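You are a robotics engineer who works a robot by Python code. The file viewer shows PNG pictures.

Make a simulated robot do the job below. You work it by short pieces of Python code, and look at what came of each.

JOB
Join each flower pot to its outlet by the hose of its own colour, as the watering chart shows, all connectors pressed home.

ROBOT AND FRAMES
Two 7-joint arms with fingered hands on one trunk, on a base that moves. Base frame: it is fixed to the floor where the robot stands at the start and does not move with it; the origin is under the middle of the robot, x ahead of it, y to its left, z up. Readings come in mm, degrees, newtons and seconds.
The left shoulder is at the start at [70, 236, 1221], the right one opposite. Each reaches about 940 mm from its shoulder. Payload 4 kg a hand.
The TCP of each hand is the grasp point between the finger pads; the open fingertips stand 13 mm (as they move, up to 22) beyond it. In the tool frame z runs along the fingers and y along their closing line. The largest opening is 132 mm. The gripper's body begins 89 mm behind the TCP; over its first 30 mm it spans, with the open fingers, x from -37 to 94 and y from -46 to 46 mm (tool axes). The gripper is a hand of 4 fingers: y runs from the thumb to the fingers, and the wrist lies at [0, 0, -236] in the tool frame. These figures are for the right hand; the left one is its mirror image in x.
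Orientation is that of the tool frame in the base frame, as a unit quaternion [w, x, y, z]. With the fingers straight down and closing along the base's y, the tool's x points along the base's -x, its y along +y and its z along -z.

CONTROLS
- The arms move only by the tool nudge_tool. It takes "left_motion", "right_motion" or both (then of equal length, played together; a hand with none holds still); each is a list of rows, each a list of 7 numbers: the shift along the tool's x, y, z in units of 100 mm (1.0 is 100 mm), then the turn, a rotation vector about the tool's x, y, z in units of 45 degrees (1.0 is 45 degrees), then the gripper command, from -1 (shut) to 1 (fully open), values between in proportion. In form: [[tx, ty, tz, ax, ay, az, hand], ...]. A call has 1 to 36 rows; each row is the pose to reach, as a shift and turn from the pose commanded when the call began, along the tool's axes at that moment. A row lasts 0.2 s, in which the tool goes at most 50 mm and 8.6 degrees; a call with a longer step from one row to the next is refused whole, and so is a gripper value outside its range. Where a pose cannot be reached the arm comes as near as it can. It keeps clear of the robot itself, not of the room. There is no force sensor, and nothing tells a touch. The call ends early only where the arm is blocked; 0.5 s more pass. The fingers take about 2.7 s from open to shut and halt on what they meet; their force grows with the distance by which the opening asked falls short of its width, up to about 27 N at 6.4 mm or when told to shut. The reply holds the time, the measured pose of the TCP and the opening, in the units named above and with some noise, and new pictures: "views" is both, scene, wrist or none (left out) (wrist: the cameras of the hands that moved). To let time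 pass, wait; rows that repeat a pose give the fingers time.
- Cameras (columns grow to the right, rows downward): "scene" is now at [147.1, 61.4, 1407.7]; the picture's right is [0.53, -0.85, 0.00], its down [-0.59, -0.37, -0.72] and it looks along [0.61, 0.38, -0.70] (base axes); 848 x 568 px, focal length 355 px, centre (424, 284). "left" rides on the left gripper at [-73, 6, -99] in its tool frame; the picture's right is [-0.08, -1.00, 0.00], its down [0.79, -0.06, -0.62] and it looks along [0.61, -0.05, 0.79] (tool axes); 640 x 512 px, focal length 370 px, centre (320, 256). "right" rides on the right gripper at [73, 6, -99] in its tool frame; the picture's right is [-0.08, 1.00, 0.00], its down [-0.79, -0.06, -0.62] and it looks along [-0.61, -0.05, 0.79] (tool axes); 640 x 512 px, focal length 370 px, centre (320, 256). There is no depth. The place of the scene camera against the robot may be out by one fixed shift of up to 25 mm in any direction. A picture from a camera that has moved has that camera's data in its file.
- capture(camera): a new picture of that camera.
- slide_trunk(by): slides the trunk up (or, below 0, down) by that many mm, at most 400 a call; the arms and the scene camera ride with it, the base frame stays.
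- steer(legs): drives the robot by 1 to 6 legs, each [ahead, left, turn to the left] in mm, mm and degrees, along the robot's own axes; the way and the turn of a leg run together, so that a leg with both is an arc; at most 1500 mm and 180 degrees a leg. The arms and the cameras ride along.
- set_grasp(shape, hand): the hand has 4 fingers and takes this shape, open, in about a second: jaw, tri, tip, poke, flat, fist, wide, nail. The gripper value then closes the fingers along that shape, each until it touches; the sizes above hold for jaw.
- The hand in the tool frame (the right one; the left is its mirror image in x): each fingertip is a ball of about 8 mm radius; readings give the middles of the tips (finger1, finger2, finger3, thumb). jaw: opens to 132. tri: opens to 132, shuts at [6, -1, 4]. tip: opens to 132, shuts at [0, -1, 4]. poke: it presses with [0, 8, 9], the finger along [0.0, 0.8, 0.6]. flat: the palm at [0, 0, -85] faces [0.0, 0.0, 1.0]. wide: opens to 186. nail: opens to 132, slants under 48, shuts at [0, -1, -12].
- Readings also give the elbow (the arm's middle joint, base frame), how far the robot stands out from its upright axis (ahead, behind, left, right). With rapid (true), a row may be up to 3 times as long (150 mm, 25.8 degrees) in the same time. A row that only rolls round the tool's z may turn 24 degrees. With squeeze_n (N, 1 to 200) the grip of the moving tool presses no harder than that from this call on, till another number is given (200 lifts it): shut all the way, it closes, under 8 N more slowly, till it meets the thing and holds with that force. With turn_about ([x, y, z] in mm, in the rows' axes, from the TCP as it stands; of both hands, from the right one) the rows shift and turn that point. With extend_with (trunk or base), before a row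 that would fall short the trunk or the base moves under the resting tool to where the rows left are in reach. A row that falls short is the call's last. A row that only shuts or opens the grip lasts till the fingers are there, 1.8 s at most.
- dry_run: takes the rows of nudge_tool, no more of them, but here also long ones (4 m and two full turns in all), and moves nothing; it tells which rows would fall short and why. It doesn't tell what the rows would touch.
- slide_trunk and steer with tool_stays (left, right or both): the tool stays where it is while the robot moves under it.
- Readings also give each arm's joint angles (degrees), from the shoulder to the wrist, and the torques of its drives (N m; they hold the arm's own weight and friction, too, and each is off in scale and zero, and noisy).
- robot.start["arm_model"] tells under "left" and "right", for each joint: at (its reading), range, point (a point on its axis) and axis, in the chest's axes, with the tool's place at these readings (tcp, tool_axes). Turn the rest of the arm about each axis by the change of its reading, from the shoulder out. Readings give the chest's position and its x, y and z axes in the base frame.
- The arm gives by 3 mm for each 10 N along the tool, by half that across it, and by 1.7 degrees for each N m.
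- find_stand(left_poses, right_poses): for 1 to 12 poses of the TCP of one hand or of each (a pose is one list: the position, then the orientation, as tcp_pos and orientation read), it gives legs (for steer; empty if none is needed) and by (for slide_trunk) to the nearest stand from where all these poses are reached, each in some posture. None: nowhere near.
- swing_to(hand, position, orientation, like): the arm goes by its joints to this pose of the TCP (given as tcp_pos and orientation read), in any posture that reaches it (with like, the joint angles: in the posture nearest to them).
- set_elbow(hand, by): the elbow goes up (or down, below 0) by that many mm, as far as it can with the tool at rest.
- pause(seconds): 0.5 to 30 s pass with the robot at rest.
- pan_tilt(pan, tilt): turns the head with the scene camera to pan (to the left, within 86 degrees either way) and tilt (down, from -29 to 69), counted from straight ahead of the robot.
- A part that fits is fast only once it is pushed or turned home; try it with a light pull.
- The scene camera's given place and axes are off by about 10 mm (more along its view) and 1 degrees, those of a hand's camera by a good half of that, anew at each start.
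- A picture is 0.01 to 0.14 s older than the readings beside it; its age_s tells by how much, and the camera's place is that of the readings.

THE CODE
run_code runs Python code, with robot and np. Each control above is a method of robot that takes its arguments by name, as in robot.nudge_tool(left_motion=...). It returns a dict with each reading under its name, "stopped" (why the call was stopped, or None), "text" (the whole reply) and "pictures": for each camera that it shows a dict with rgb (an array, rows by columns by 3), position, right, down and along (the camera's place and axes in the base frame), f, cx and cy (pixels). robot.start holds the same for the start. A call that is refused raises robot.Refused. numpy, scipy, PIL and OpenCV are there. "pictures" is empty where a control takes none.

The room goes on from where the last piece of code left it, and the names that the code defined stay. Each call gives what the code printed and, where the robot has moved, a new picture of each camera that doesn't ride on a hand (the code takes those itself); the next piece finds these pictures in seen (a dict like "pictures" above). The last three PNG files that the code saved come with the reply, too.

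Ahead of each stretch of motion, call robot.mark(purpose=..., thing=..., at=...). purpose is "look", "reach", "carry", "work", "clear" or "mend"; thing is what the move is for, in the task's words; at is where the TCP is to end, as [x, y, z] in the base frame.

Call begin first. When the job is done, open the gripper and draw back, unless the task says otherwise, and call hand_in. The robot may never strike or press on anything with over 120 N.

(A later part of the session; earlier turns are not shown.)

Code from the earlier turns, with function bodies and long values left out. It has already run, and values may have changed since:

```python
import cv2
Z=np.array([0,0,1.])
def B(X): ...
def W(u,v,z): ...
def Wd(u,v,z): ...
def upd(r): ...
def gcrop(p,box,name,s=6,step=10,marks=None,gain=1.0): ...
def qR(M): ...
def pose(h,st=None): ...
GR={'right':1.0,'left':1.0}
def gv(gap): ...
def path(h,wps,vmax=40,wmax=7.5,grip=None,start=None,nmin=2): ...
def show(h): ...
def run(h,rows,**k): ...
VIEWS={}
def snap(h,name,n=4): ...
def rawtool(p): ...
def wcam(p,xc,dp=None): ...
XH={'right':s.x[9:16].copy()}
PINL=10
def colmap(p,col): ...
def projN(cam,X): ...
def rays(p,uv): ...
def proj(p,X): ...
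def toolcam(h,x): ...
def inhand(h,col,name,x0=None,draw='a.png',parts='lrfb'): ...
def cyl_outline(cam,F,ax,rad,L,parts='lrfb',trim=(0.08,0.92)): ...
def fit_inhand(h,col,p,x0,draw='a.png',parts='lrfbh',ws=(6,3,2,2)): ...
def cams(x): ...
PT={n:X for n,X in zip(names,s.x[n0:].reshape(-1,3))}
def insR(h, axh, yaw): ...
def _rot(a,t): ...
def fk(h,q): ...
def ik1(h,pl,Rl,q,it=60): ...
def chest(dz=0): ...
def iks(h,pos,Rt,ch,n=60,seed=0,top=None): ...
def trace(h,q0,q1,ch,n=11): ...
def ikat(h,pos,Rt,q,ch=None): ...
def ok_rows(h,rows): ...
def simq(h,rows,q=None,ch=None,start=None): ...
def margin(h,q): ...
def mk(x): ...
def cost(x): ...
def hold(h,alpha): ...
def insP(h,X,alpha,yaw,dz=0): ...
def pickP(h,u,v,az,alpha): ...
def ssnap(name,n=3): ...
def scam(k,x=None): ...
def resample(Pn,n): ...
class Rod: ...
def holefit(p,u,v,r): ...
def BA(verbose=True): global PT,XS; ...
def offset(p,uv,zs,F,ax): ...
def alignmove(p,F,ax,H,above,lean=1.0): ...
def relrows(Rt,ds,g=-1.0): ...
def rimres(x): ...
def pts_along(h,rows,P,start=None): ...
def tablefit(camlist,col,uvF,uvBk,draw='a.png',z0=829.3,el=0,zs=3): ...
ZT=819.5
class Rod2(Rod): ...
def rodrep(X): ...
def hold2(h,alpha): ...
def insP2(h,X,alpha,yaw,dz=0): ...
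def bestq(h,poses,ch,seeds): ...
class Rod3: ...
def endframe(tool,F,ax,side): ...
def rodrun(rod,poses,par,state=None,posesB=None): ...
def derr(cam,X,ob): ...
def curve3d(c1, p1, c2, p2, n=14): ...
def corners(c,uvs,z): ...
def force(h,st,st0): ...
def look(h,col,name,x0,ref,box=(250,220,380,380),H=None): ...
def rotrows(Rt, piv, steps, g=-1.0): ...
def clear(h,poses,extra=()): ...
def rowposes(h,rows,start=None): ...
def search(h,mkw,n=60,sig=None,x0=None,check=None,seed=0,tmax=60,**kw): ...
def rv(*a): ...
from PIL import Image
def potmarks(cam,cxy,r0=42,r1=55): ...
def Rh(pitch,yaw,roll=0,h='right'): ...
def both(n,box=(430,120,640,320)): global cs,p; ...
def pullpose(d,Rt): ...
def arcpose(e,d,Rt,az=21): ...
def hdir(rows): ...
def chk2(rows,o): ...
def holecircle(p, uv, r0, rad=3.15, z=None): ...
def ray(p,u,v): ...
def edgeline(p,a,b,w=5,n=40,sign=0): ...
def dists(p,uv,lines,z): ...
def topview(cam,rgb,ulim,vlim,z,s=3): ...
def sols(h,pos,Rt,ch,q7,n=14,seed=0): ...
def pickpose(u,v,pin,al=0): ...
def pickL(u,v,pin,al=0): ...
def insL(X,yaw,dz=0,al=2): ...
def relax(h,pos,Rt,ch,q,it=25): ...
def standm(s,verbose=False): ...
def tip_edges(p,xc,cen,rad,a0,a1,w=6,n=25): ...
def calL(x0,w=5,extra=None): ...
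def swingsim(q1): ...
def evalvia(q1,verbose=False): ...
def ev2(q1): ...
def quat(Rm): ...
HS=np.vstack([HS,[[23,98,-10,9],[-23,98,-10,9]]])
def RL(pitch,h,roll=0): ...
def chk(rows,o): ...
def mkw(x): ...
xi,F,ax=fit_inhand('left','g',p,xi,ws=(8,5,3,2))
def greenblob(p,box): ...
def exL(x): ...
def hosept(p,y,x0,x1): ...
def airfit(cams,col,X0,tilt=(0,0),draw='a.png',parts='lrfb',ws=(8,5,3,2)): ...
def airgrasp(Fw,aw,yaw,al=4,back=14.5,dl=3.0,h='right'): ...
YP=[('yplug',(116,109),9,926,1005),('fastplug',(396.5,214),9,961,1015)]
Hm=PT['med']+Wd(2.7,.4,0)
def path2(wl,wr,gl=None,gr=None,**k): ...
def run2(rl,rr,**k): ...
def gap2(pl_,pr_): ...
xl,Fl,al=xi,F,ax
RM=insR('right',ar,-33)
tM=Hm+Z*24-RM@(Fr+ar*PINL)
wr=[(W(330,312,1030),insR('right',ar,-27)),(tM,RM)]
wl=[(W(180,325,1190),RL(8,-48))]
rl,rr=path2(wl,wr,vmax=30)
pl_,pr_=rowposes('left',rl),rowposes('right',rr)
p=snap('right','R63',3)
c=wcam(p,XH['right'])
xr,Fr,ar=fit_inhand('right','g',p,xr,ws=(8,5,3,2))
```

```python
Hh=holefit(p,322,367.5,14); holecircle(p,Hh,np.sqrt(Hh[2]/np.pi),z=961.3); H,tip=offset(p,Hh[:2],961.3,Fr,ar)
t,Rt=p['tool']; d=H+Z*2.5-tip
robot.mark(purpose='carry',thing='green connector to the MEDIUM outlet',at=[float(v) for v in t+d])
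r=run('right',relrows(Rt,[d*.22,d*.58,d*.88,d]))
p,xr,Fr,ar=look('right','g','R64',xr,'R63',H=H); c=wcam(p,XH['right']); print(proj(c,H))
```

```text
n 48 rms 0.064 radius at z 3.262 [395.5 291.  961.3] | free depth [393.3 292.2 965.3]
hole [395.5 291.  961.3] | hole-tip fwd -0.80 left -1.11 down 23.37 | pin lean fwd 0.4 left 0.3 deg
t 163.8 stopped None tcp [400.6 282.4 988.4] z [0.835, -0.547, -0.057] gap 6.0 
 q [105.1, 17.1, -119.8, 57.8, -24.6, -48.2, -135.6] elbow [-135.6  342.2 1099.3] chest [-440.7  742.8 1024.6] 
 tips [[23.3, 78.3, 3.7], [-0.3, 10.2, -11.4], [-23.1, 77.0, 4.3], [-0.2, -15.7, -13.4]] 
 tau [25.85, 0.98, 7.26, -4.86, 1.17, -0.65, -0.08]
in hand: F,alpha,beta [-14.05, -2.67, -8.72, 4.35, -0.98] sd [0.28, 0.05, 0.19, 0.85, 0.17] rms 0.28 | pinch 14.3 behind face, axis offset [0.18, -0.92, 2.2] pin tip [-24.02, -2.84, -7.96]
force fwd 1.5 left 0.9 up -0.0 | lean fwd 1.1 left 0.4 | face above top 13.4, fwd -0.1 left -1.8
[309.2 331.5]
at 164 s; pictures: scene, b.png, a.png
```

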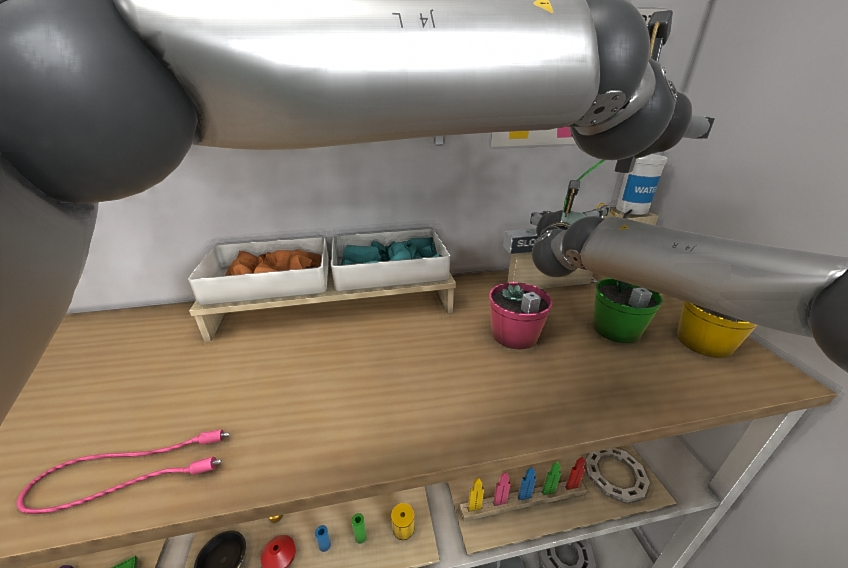

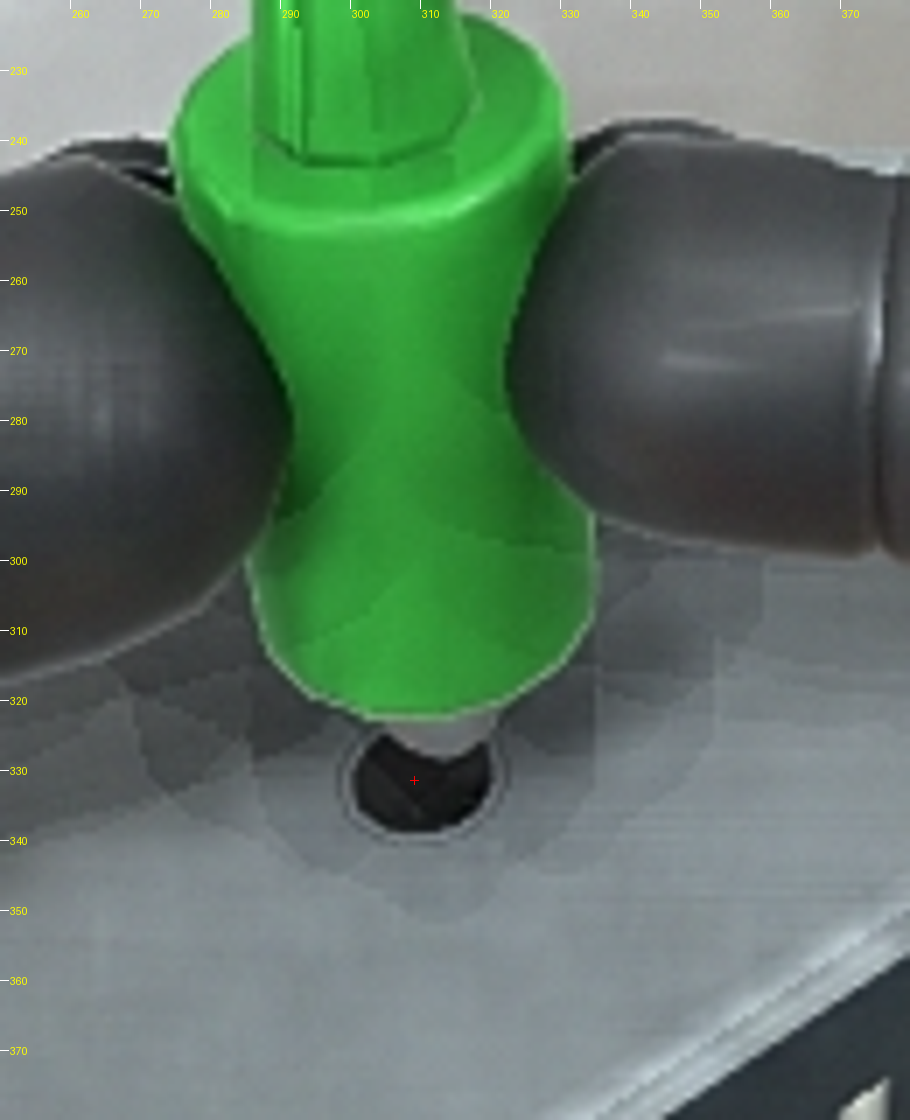

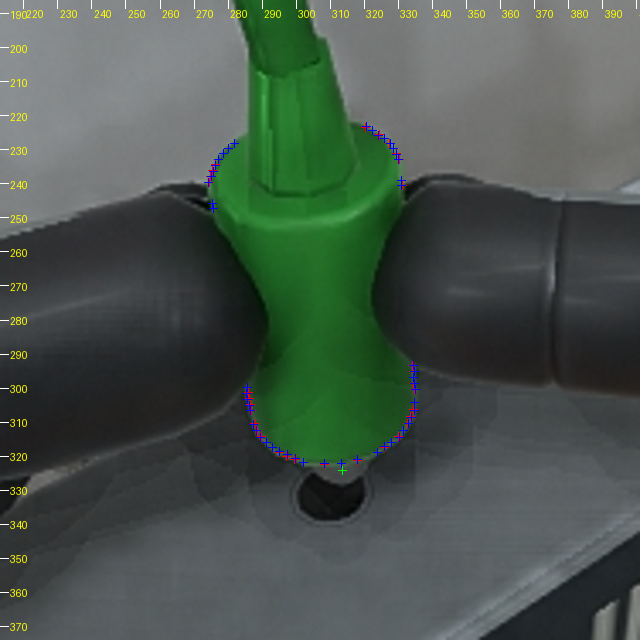

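```python
import inspect
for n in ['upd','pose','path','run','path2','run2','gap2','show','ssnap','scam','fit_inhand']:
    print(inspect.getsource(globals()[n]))
p,x,F,ax=look('right','g','R65',xr,'R64',H=H)
print(x,F,ax)
show('right'); show('left')
```

```text
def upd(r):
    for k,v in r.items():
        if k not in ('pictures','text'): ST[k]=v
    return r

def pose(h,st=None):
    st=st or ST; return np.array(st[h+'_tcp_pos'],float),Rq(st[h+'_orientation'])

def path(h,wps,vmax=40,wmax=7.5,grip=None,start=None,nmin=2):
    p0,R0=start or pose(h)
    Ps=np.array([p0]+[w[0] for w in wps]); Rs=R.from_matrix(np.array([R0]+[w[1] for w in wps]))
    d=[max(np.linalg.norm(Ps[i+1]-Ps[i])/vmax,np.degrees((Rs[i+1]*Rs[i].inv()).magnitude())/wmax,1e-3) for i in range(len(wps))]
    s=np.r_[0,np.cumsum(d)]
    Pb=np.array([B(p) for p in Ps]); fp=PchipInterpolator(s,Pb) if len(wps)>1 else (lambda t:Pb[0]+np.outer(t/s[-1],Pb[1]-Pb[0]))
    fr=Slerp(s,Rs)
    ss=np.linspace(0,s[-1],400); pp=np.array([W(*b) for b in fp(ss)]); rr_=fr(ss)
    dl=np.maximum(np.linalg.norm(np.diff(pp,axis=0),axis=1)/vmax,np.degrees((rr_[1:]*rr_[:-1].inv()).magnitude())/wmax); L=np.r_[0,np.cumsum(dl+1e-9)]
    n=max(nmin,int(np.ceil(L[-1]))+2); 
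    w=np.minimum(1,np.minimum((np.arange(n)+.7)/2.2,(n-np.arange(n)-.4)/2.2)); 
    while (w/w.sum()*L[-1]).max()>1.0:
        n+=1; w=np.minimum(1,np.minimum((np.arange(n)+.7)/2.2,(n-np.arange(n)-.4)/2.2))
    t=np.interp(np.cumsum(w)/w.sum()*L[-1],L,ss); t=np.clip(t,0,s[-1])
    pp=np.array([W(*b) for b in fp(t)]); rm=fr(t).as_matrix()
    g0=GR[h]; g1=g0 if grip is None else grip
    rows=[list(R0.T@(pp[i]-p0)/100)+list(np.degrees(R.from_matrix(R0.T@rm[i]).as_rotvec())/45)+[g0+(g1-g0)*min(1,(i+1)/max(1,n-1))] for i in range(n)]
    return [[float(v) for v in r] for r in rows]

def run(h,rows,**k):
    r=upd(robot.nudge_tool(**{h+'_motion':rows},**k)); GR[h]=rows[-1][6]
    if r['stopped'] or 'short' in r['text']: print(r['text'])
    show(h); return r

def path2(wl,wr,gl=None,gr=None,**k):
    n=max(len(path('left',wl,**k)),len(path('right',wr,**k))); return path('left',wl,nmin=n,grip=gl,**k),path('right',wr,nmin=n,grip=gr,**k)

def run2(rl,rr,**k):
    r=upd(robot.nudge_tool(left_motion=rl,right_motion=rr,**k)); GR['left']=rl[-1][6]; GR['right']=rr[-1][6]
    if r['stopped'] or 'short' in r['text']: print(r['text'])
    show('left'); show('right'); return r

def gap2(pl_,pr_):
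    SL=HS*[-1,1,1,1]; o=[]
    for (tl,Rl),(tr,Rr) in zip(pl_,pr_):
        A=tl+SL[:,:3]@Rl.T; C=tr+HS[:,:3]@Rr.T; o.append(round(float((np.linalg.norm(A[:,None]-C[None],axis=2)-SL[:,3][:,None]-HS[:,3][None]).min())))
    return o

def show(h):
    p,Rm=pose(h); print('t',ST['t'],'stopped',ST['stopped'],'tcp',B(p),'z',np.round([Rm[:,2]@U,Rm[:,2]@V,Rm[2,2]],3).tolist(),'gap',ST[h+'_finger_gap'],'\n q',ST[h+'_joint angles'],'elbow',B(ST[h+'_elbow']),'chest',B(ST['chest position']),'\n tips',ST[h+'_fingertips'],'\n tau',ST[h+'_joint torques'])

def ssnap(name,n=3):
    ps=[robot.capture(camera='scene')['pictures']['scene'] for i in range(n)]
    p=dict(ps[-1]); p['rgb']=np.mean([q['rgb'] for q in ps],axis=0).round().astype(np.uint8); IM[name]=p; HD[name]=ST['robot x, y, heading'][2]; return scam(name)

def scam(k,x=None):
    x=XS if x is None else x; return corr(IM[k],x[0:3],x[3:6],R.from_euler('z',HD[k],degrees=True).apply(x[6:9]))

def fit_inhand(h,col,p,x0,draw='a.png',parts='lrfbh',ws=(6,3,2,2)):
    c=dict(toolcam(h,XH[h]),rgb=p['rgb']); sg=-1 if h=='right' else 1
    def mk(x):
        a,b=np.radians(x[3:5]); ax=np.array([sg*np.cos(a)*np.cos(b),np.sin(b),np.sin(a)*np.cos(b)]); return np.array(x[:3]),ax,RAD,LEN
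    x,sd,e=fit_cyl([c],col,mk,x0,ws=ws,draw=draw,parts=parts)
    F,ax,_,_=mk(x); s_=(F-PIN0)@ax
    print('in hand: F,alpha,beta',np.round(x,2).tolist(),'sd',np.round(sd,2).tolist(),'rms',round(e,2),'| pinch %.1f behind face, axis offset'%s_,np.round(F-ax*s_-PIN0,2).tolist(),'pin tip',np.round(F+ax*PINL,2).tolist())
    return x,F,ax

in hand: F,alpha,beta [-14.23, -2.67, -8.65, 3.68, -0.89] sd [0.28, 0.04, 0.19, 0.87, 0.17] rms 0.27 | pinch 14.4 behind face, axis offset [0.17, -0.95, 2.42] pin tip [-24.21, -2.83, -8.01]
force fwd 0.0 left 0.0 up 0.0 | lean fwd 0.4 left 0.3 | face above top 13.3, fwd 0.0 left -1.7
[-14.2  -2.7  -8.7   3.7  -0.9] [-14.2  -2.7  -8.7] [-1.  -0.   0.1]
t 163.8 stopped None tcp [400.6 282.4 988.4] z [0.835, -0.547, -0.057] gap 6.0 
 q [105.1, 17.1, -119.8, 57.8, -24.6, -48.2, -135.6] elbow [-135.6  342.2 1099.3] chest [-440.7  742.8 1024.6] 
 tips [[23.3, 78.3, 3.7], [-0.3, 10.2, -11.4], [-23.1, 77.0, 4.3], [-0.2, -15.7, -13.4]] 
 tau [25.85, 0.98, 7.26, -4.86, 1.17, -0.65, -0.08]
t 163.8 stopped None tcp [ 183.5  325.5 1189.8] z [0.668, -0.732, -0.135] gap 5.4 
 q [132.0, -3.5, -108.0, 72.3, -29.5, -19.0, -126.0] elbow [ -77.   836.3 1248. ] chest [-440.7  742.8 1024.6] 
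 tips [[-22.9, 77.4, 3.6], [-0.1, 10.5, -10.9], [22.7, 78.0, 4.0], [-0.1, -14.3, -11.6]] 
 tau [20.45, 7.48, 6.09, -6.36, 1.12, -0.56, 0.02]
at 164 s; pictures: b.png, a.png
```

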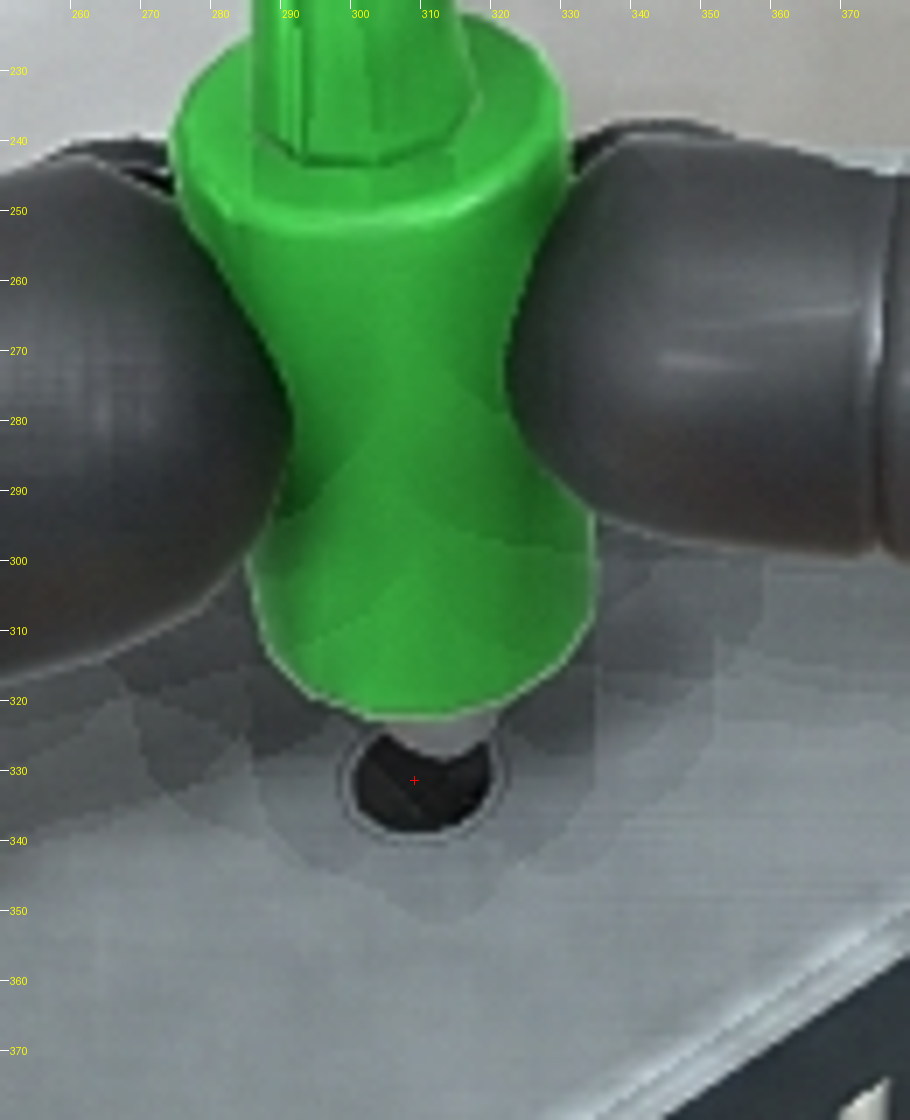

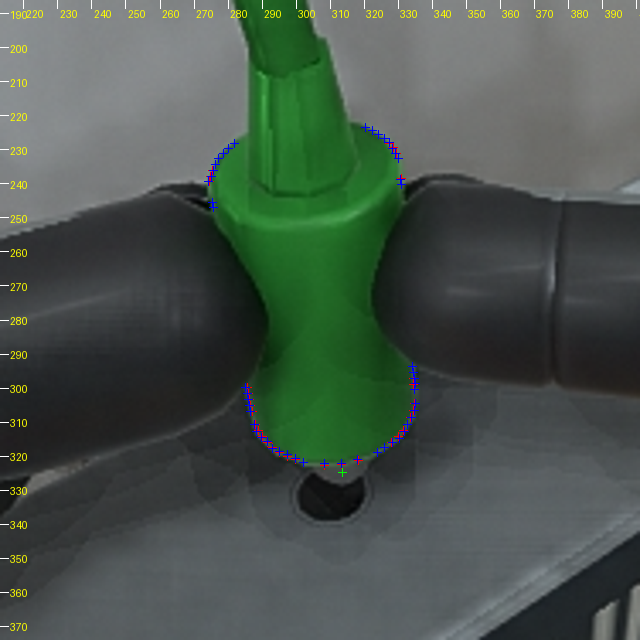

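```python
t,Rt=pose('right'); f=Rt[:,2]*[1,1,0]; f/=np.linalg.norm(f); l=np.cross(Z,f)
robot.mark(purpose='work',thing='green hose connector into the MEDIUM outlet',at=[float(v) for v in t+l*1.4-Z*24])
rows=relrows(Rt,[l*1.4-Z*0.8,l*1.4-Z*2.5,l*1.4-Z*5,l*1.4-Z*8.5])
run('right',rows)
p,x,F,ax=look('right','g','R66',xr,'R65',H=H)
```

```text
t 165.0 stopped None tcp [402.1 283.8 981.4] z [0.835, -0.547, -0.057] gap 6.0 
 q [104.4, 16.7, -120.2, 57.3, -23.9, -48.5, -135.4] elbow [-135.   344.2 1094.1] chest [-441.3  743.1 1024.7] 
 tips [[23.3, 78.3, 3.7], [-0.3, 10.2, -11.4], [-23.1, 77.0, 4.3], [-0.2, -15.7, -13.4]] 
 tau [22.07, 0.11, 6.14, -4.11, 0.63, 0.04, -0.1]
in hand: F,alpha,beta [-13.78, -2.65, -8.88, 4.35, -0.96] sd [0.3, 0.05, 0.21, 0.93, 0.17] rms 0.29 | pinch 14.0 behind face, axis offset [0.17, -0.92, 2.06] pin tip [-23.75, -2.82, -8.12]
force fwd -1.0 left -0.5 up 3.9 | lean fwd 1.1 left 0.4 | face above top 6.7, fwd 0.1 left -0.3
at 165 s; pictures: scene, b.png, a.png
```

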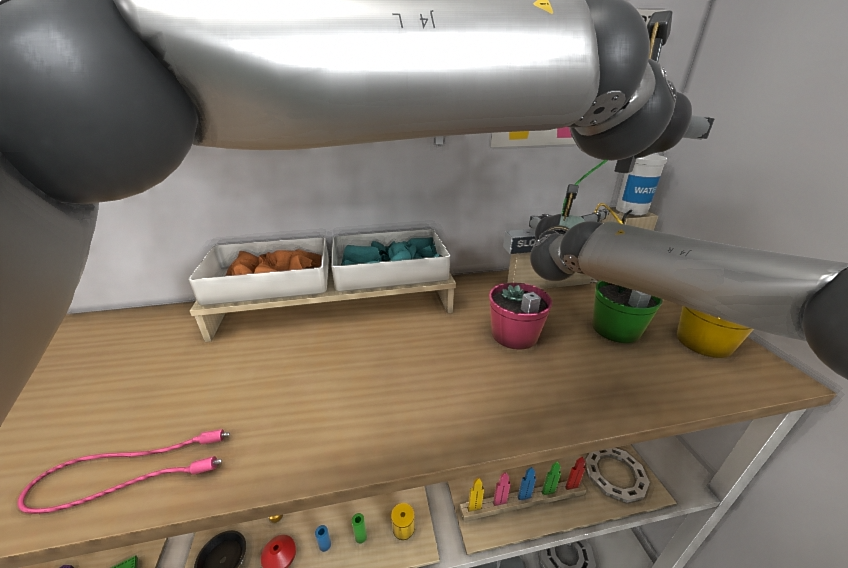

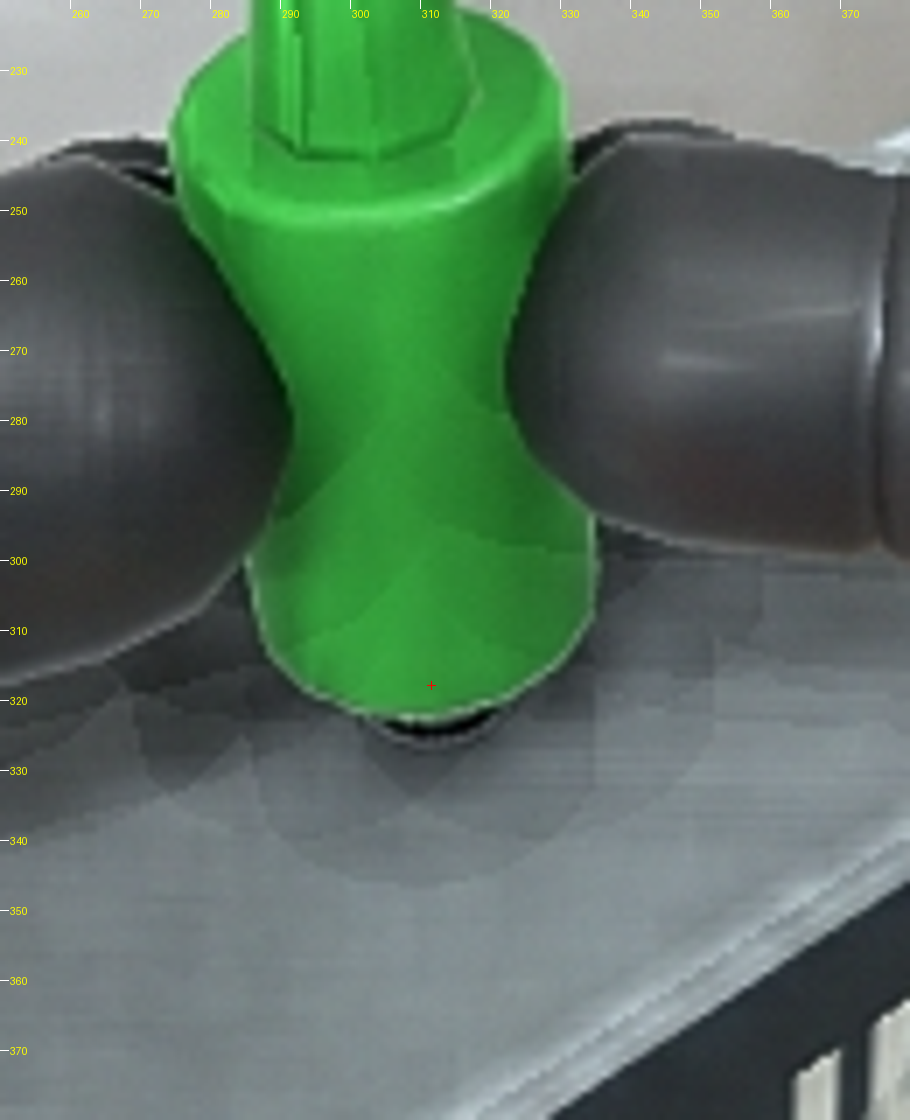

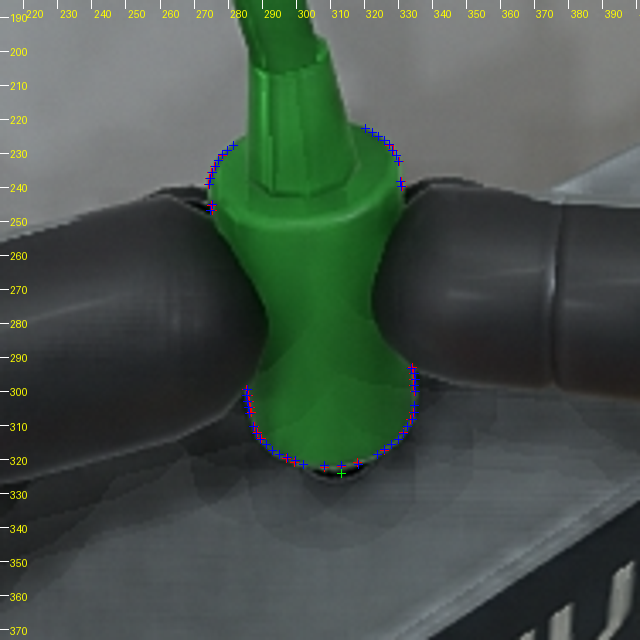

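```python
t,Rt=pose('right')
rows=relrows(Rt,[-Z*3,-Z*7,-Z*11,-Z*14,-Z*16])
run('right',rows)
p,x,F,ax=look('right','g','R67',x,'R65',H=H)
```

```text
t 166.2 stopped None tcp [400.3 283.9 974.7] z [0.835, -0.548, -0.049] gap 6.1 
 q [103.5, 16.4, -120.8, 56.9, -22.7, -49.0, -135.1] elbow [-130.9  346.3 1087.2] chest [-443.8  745.5 1023.5] 
 tips [[23.3, 78.3, 3.7], [-0.3, 10.2, -11.4], [-23.1, 77.0, 4.3], [-0.2, -15.7, -13.4]] 
 tau [11.93, 0.25, 3.31, -1.01, -1.21, 1.85, -0.12]
in hand: F,alpha,beta [-13.24, -2.71, -7.95, 4.53, -0.59] sd [0.27, 0.05, 0.19, 0.84, 0.17] rms 0.36 | pinch 13.5 behind face, axis offset [0.25, -1.07, 2.98] pin tip [-23.21, -2.81, -7.16]
force fwd -0.4 left -0.4 up 15.1 | lean fwd 1.7 left 0.4 | face above top 0.8, fwd -0.7 left -0.6
at 166 s; pictures: scene, b.png, a.png
```

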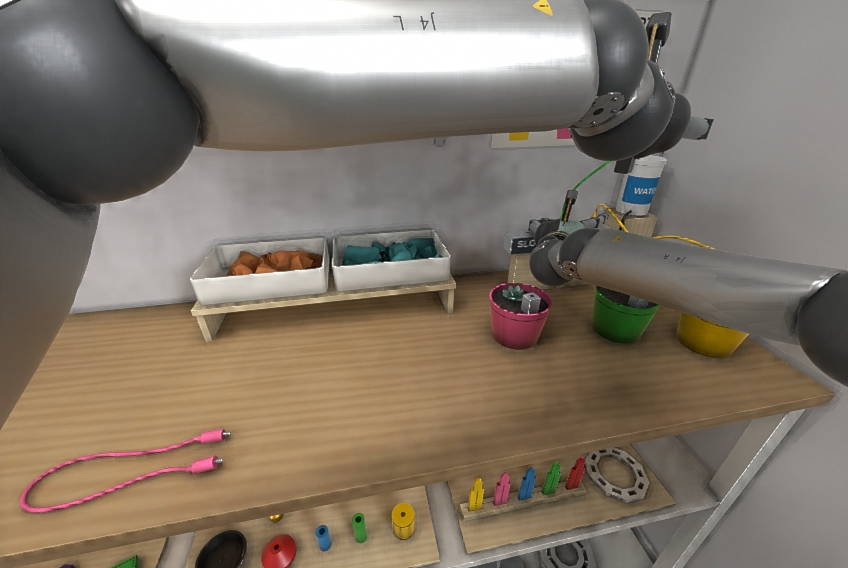

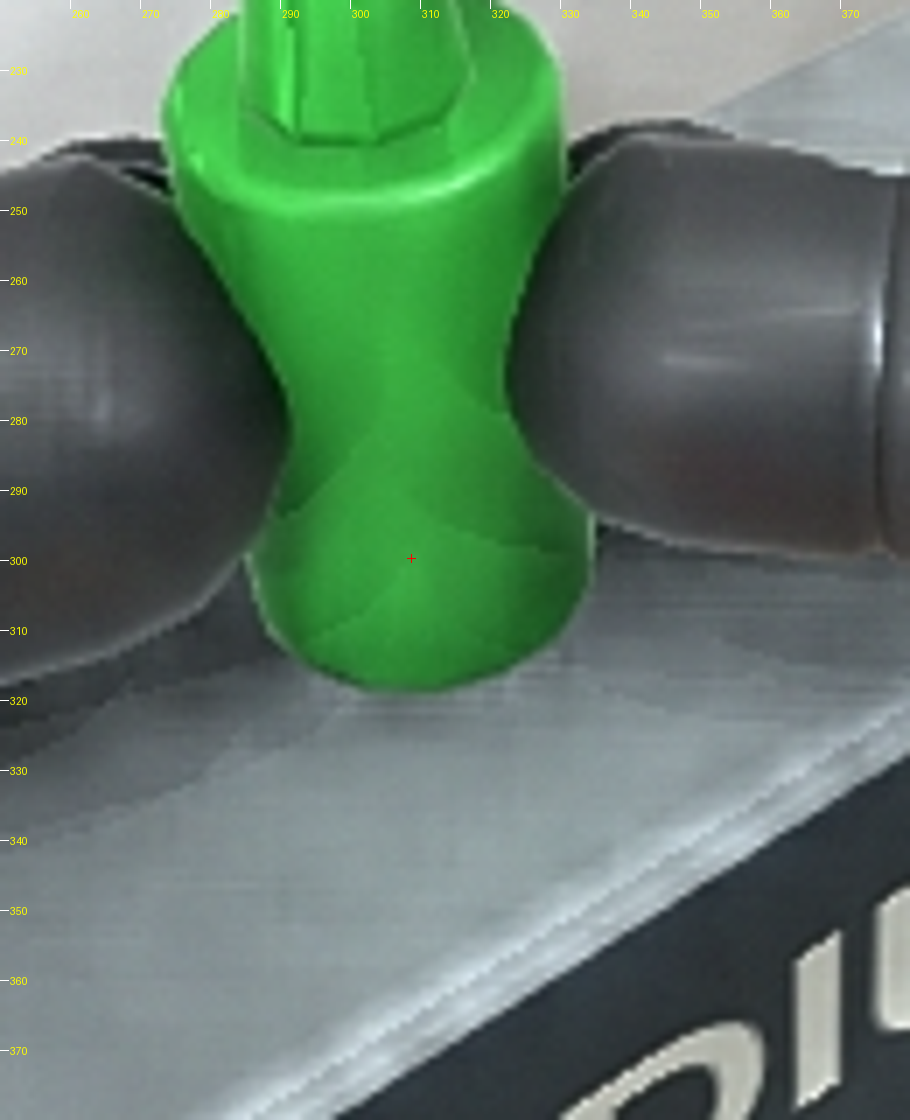

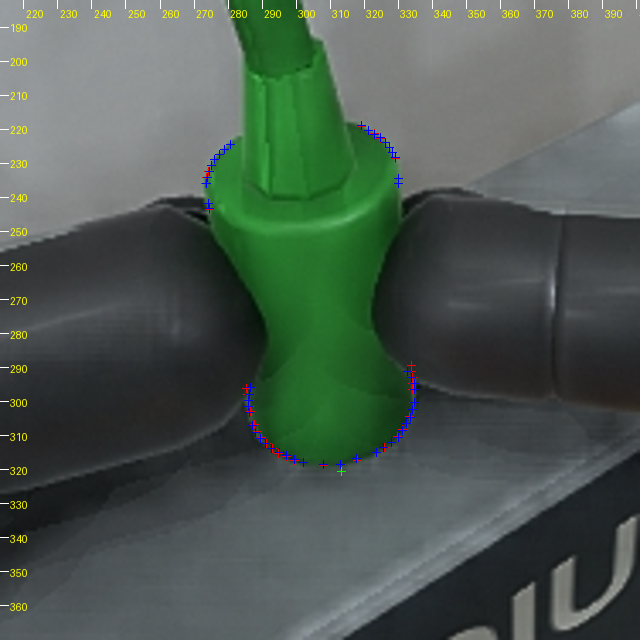

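```python
t,Rt=pose('right'); x67=x.copy()
rows=relrows(Rt,[-Z*1.5,-Z*3])
run('right',rows)
p,x,F,ax=look('right','g','R68',x,'R65',H=H)
for nm in ['R65','R66','R67','R68']:
    q_=VIEWS[nm]; c=wcam(q_,XH['right'])
    print(nm,B(c['position']),np.round(proj(c,H),1))
a=VIEWS['R67']['rgb'].astype(np.float32).mean(2); b=VIEWS['R68']['rgb'].astype(np.float32).mean(2)
for box in [(345,330,409,394),(290,300,330,330)]:
    A_=a[box[1]:box[3],box[0]:box[2]]; B_=b[box[1]:box[3],box[0]:box[2]]
    Wm=np.eye(2,3,dtype=np.float32); cc,Wm=cv2.findTransformECC(A_,B_,Wm,cv2.MOTION_TRANSLATION); print(box,cc,Wm[:,2])
```

```text
t 166.9 stopped None tcp [400.2 283.9 972.7] z [0.834, -0.549, -0.048] gap 6.1 
 q [103.3, 16.4, -120.9, 56.9, -22.6, -49.1, -135.0] elbow [-131.3  343.4 1087.2] chest [-444.1  745.5 1023.4] 
 tips [[23.3, 78.3, 3.7], [-0.3, 10.2, -11.4], [-23.1, 77.0, 4.3], [-0.1, -16.2, -12.5]] 
 tau [11.14, 0.18, 2.64, -0.87, -1.33, 2.05, -0.15]
in hand: F,alpha,beta [-11.41, -2.83, -7.54, 3.76, -0.42] sd [0.29, 0.06, 0.2, 1.02, 0.2] rms 0.35 | pinch 11.7 behind face, axis offset [0.25, -1.25, 3.69] pin tip [-21.38, -2.91, -6.89]
force fwd -1.4 left -0.5 up 16.2 | lean fwd 1.0 left 0.4 | face above top -0.1, fwd 0.5 left 0.1
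R65 [ 327.5  323.3 1057.1] [309.2 331.5]
R66 [ 328.5  324.3 1050. ] [311.7 317.9]
R67 [ 326.1  325.  1043. ] [308.8 299.8]
R68 [ 326.8  325.  1040.2] [309.7 295.2]
(345, 330, 409, 394) 0.9830138461169088 [-0.1 -5.1]
(290, 300, 330, 330) 0.9647079883728553 [-0.3 -5.6]
at 167 s; pictures: scene, b.png, a.png
```

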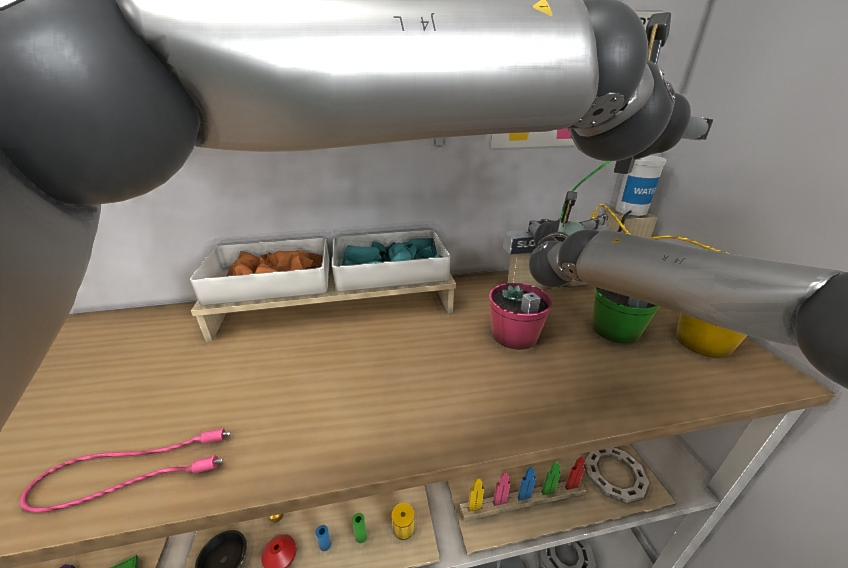

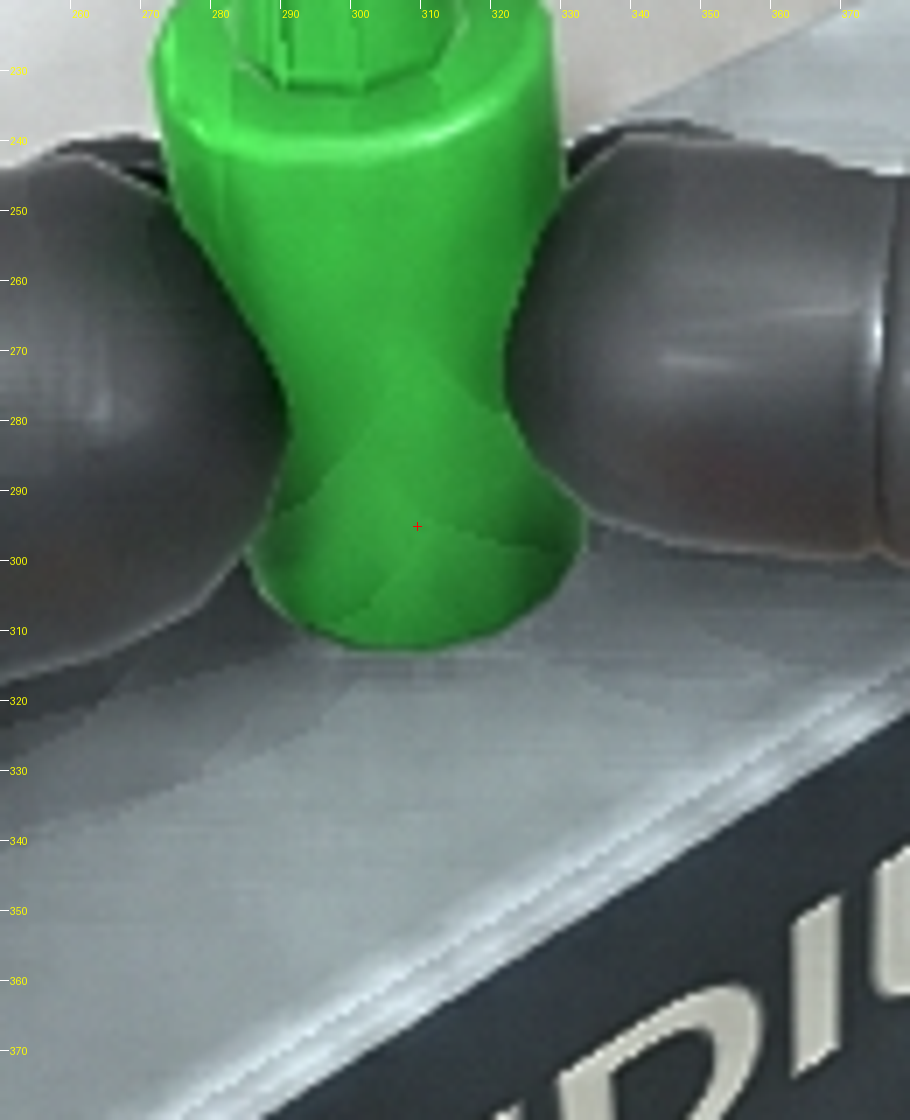

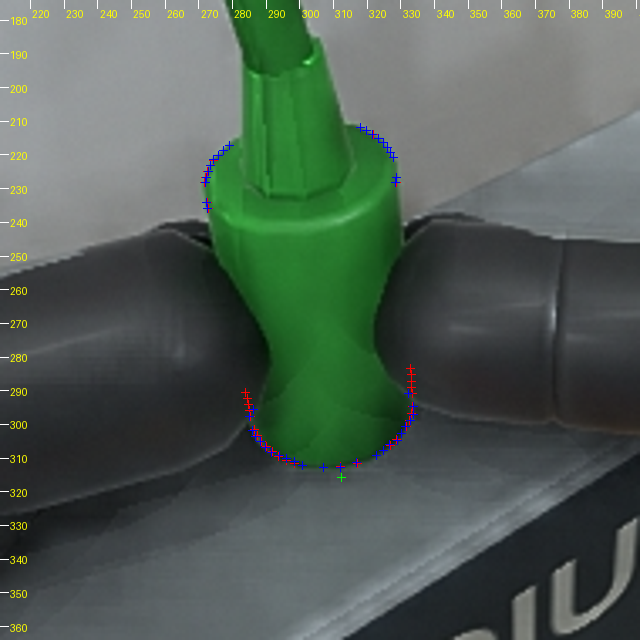

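```python
t,Rt=pose('right')
rows=relrows(Rt,[Z*4,Z*9,Z*12.5,Z*14.5])
run('right',rows)
p,x,F,ax=look('right','g','R69',x,'R65',H=H)
a=VIEWS['R68']['rgb'].astype(np.float32).mean(2); b=VIEWS['R69']['rgb'].astype(np.float32).mean(2)
for box in [(345,330,409,394),(290,296,330,326)]:
    A_=a[box[1]:box[3],box[0]:box[2]]; B_=b[box[1]:box[3],box[0]:box[2]]
    Wm=np.eye(2,3,dtype=np.float32); cc,Wm=cv2.findTransformECC(A_,B_,Wm,cv2.MOTION_TRANSLATION); print(box,cc,Wm[:,2])
```

```text
t 168.2 stopped None tcp [401.3 284.3 972.9] z [0.837, -0.544, -0.06] gap 6.2 
 q [103.9, 16.7, -120.7, 57.6, -23.6, -48.7, -135.1] elbow [-132.4  342.6 1090.6] chest [-440.7  742.1 1023.2] 
 tips [[23.3, 78.3, 3.7], [-0.3, 10.2, -11.4], [-23.1, 77.0, 4.3], [-0.1, -16.2, -12.5]] 
 tau [26.16, 1.86, 6.69, -5.41, 1.3, -0.6, -0.14]
in hand: F,alpha,beta [-11.88, -2.9, -7.82, 3.92, -0.83] sd [0.27, 0.06, 0.19, 0.92, 0.19] rms 0.34 | pinch 12.2 behind face, axis offset [0.25, -1.23, 3.34] pin tip [-21.86, -3.05, -7.14]
force fwd -3.7 left -0.4 up 0.1 | lean fwd 0.4 left 0.2 | face above top 0.6, fwd 0.1 left 0.5
(345, 330, 409, 394) 0.9714455261039617 [-0.7  2.3]
(290, 296, 330, 326) 0.9905653194978885 [0.  1.9]
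at 168 s; pictures: scene, b.png, a.png
```

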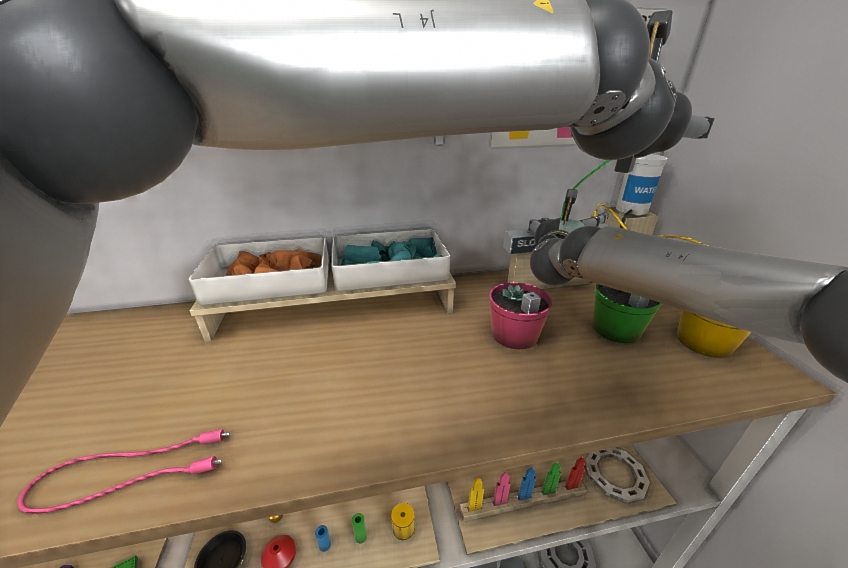

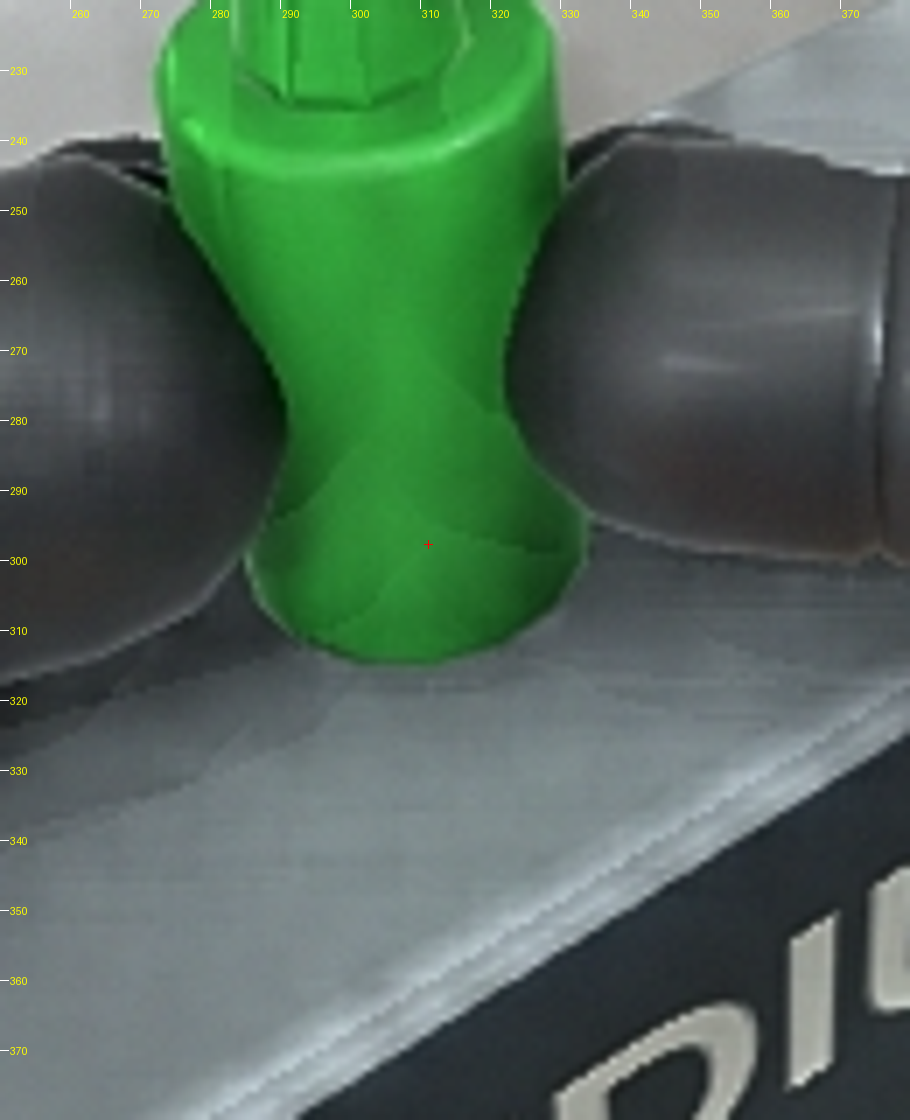

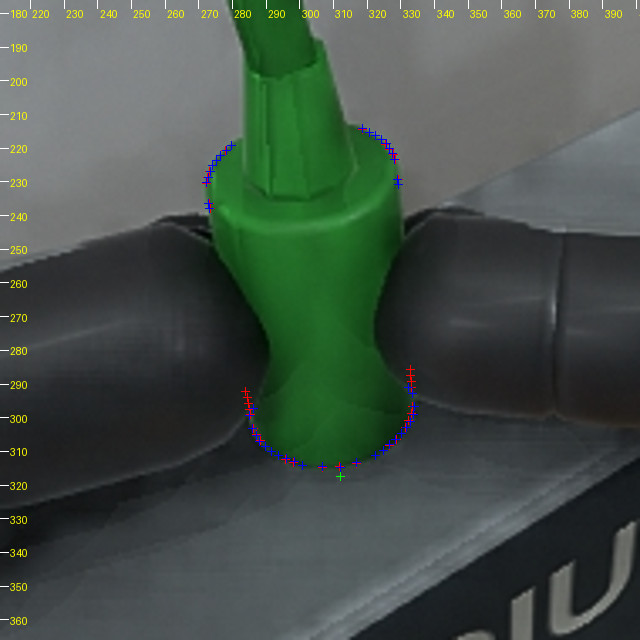

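```python
t,Rt=pose('right')
rows=relrows(Rt,[Z*1.8])
run('right',rows)
p,x,F,ax=look('right','g','R70',x,'R65',H=H)
a=VIEWS['R68']['rgb'].astype(np.float32).mean(2); b=VIEWS['R70']['rgb'].astype(np.float32).mean(2)
for box in [(345,330,409,394),(290,296,330,326)]:
    A_=a[box[1]:box[3],box[0]:box[2]]; B_=b[box[1]:box[3],box[0]:box[2]]
    Wm=np.eye(2,3,dtype=np.float32); cc,Wm=cv2.findTransformECC(A_,B_,Wm,cv2.MOTION_TRANSLATION); print(box,cc,Wm[:,2])
```

```text
t 168.6 stopped None tcp [401.6 284.2 973.4] z [0.835, -0.547, -0.061] gap 6.1 
 q [104.0, 16.7, -120.7, 57.6, -23.7, -48.6, -135.1] elbow [-132.4  342.6 1090.6] chest [-440.5  741.9 1023.2] 
 tips [[23.3, 78.3, 3.7], [-0.3, 10.2, -11.4], [-23.1, 77.0, 4.3], [-0.1, -16.2, -12.5]] 
 tau [28.3, 2.13, 7.83, -6.23, 1.49, -0.83, -0.14]
in hand: F,alpha,beta [-12.24, -2.85, -7.87, 2.92, -0.56] sd [0.26, 0.06, 0.18, 0.91, 0.19] rms 0.35 | pinch 12.4 behind face, axis offset [0.19, -1.23, 3.5] pin tip [-22.23, -2.95, -7.36]
force fwd -4.3 left -0.4 up -1.7 | lean fwd -0.6 left -0.1 | face above top 0.7, fwd 0.4 left 0.4
(345, 330, 409, 394) 0.9596267431552533 [-0.7  3.5]
(290, 296, 330, 326) 0.9856374238217734 [0.1 2.8]
at 169 s; pictures: scene, b.png, a.png
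```

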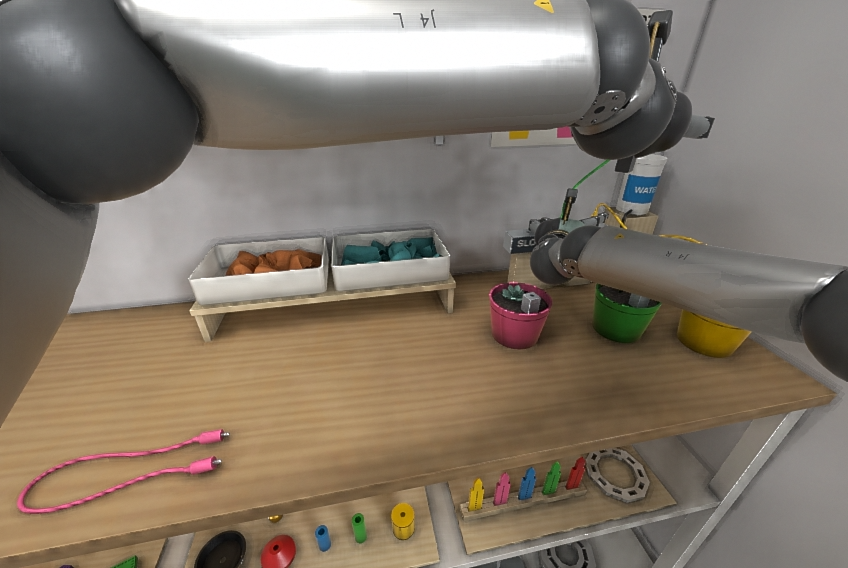

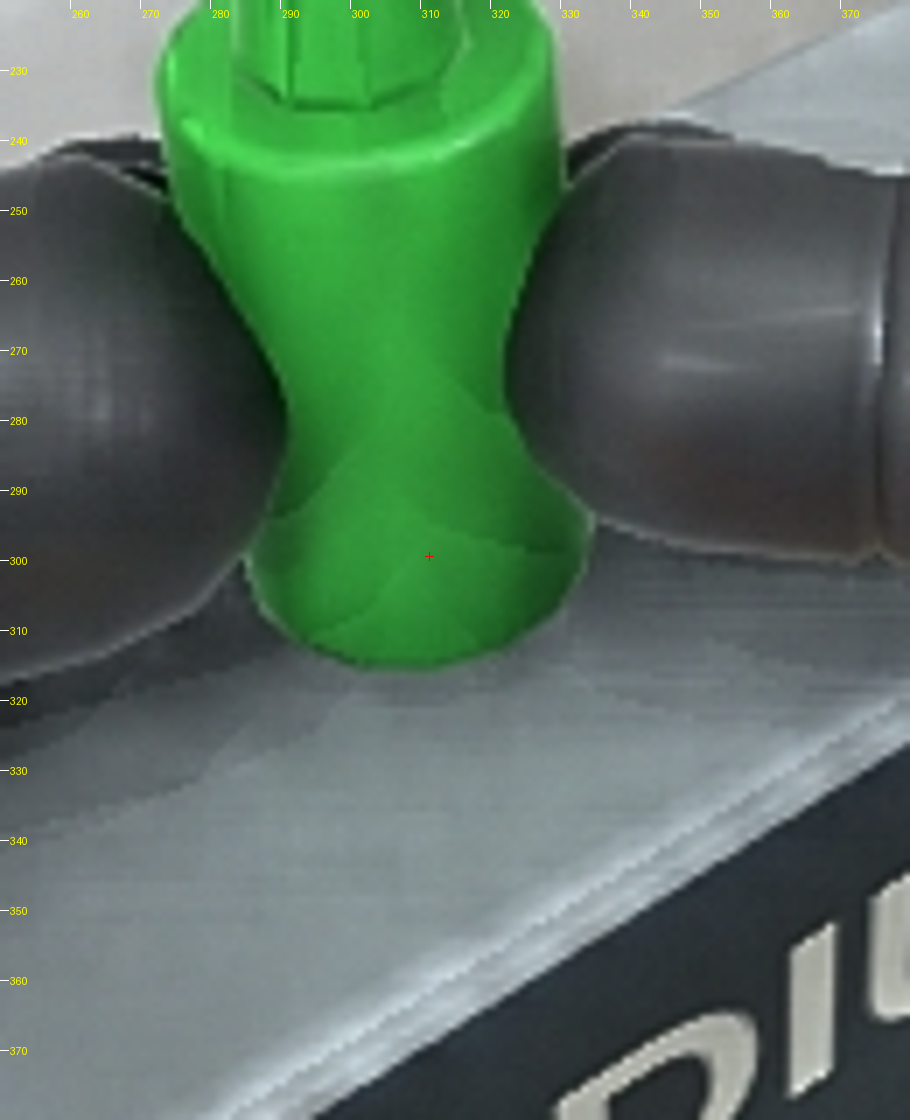

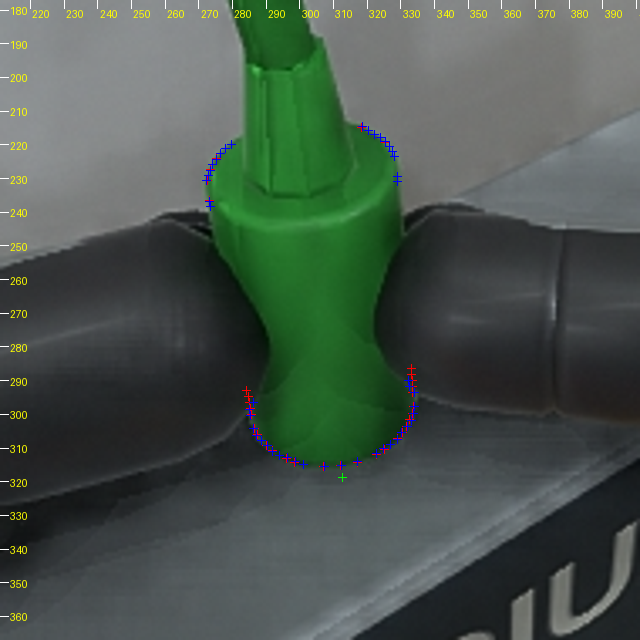

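```python
pl=snap('left','L70',1); pl['tool']=rawtool(pl)
im=Image.new('RGB',(1280,512)); im.paste(Image.fromarray(pl['rgb']),(0,0)); im.paste(Image.fromarray(VIEWS['R70']['rgb']),(640,0)); im.save('a.png')
t,Rt=pose('right'); f=Rt[:,2]*[1,1,0]; f/=np.linalg.norm(f)
wr=[(t-f*45+Z*10,Rt),(W(270,305,1022),Rh(3,-22)),(W(130,290,1035),Rh(3,-12)),(W(-20,190,1080),Rh(3,-3))]
rr=path('right',wr); print(len(rr),ok_rows('right',rr))
P_=rowposes('right',rr); print(clear('right',P_,YP)); print(gap2([pose('left')]*len(P_),P_))
o=simq('right',rr); print([round(margin('right',q)) for q,ok,e in o]); print(o[-1][0].round(),B(o[-1][2]))
print(YP)
print(HS)
```

```text
14 (True, 'every row is in reach')
{'gpot plant': (6, 10), 'ppot sock': (16, 18), 'manif': (2, 5)}
[108, 86, 64, 58, 58, 54, 52, 65, 89, 118, 134, 147, 162, 168]
[27, 30, 27, 24, 19, 17, 15, 13, 8, 4, 2, 0, 0, 0]
[ 126.  109.  -99.  130.  -31.   -9. -172.] [-583.9  183.7  969.4]
[('yplug', (116, 109), 9, 926, 1005), ('fastplug', (396.5, 214), 9, 961, 1015)]
[[   0.   20.  -12.    9.]
 [   0.   41.  -16.   10.]
 [   0.   62.  -45.   12.]
 [   0.  -23.  -12.   10.]
 [   0.  -48.  -18.   12.]
 [   0.  -68.  -45.   14.]
 [   0.  -45.  -80.   20.]
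 [  23.   79.    3.    9.]
 [ -23.   79.    3.    9.]
 [  23.   70.  -48.   10.]
 [ -23.   70.  -48.   10.]
 [  23.   40.  -80.   12.]
 [ -23.   40.  -80.   12.]
 [   0.    0. -115.   46.]
 [ -28.    0. -104.   16.]
 [  80.    6.  -99.   17.]
 [  52.    6. -102.    9.]
 [   0.    0. -165.   36.]
 [   0.    0. -236.   48.]
 [  23.   98.  -10.    9.]
 [ -23.   98.  -10.    9.]]
at 169 s; pictures: scene, a.png
```

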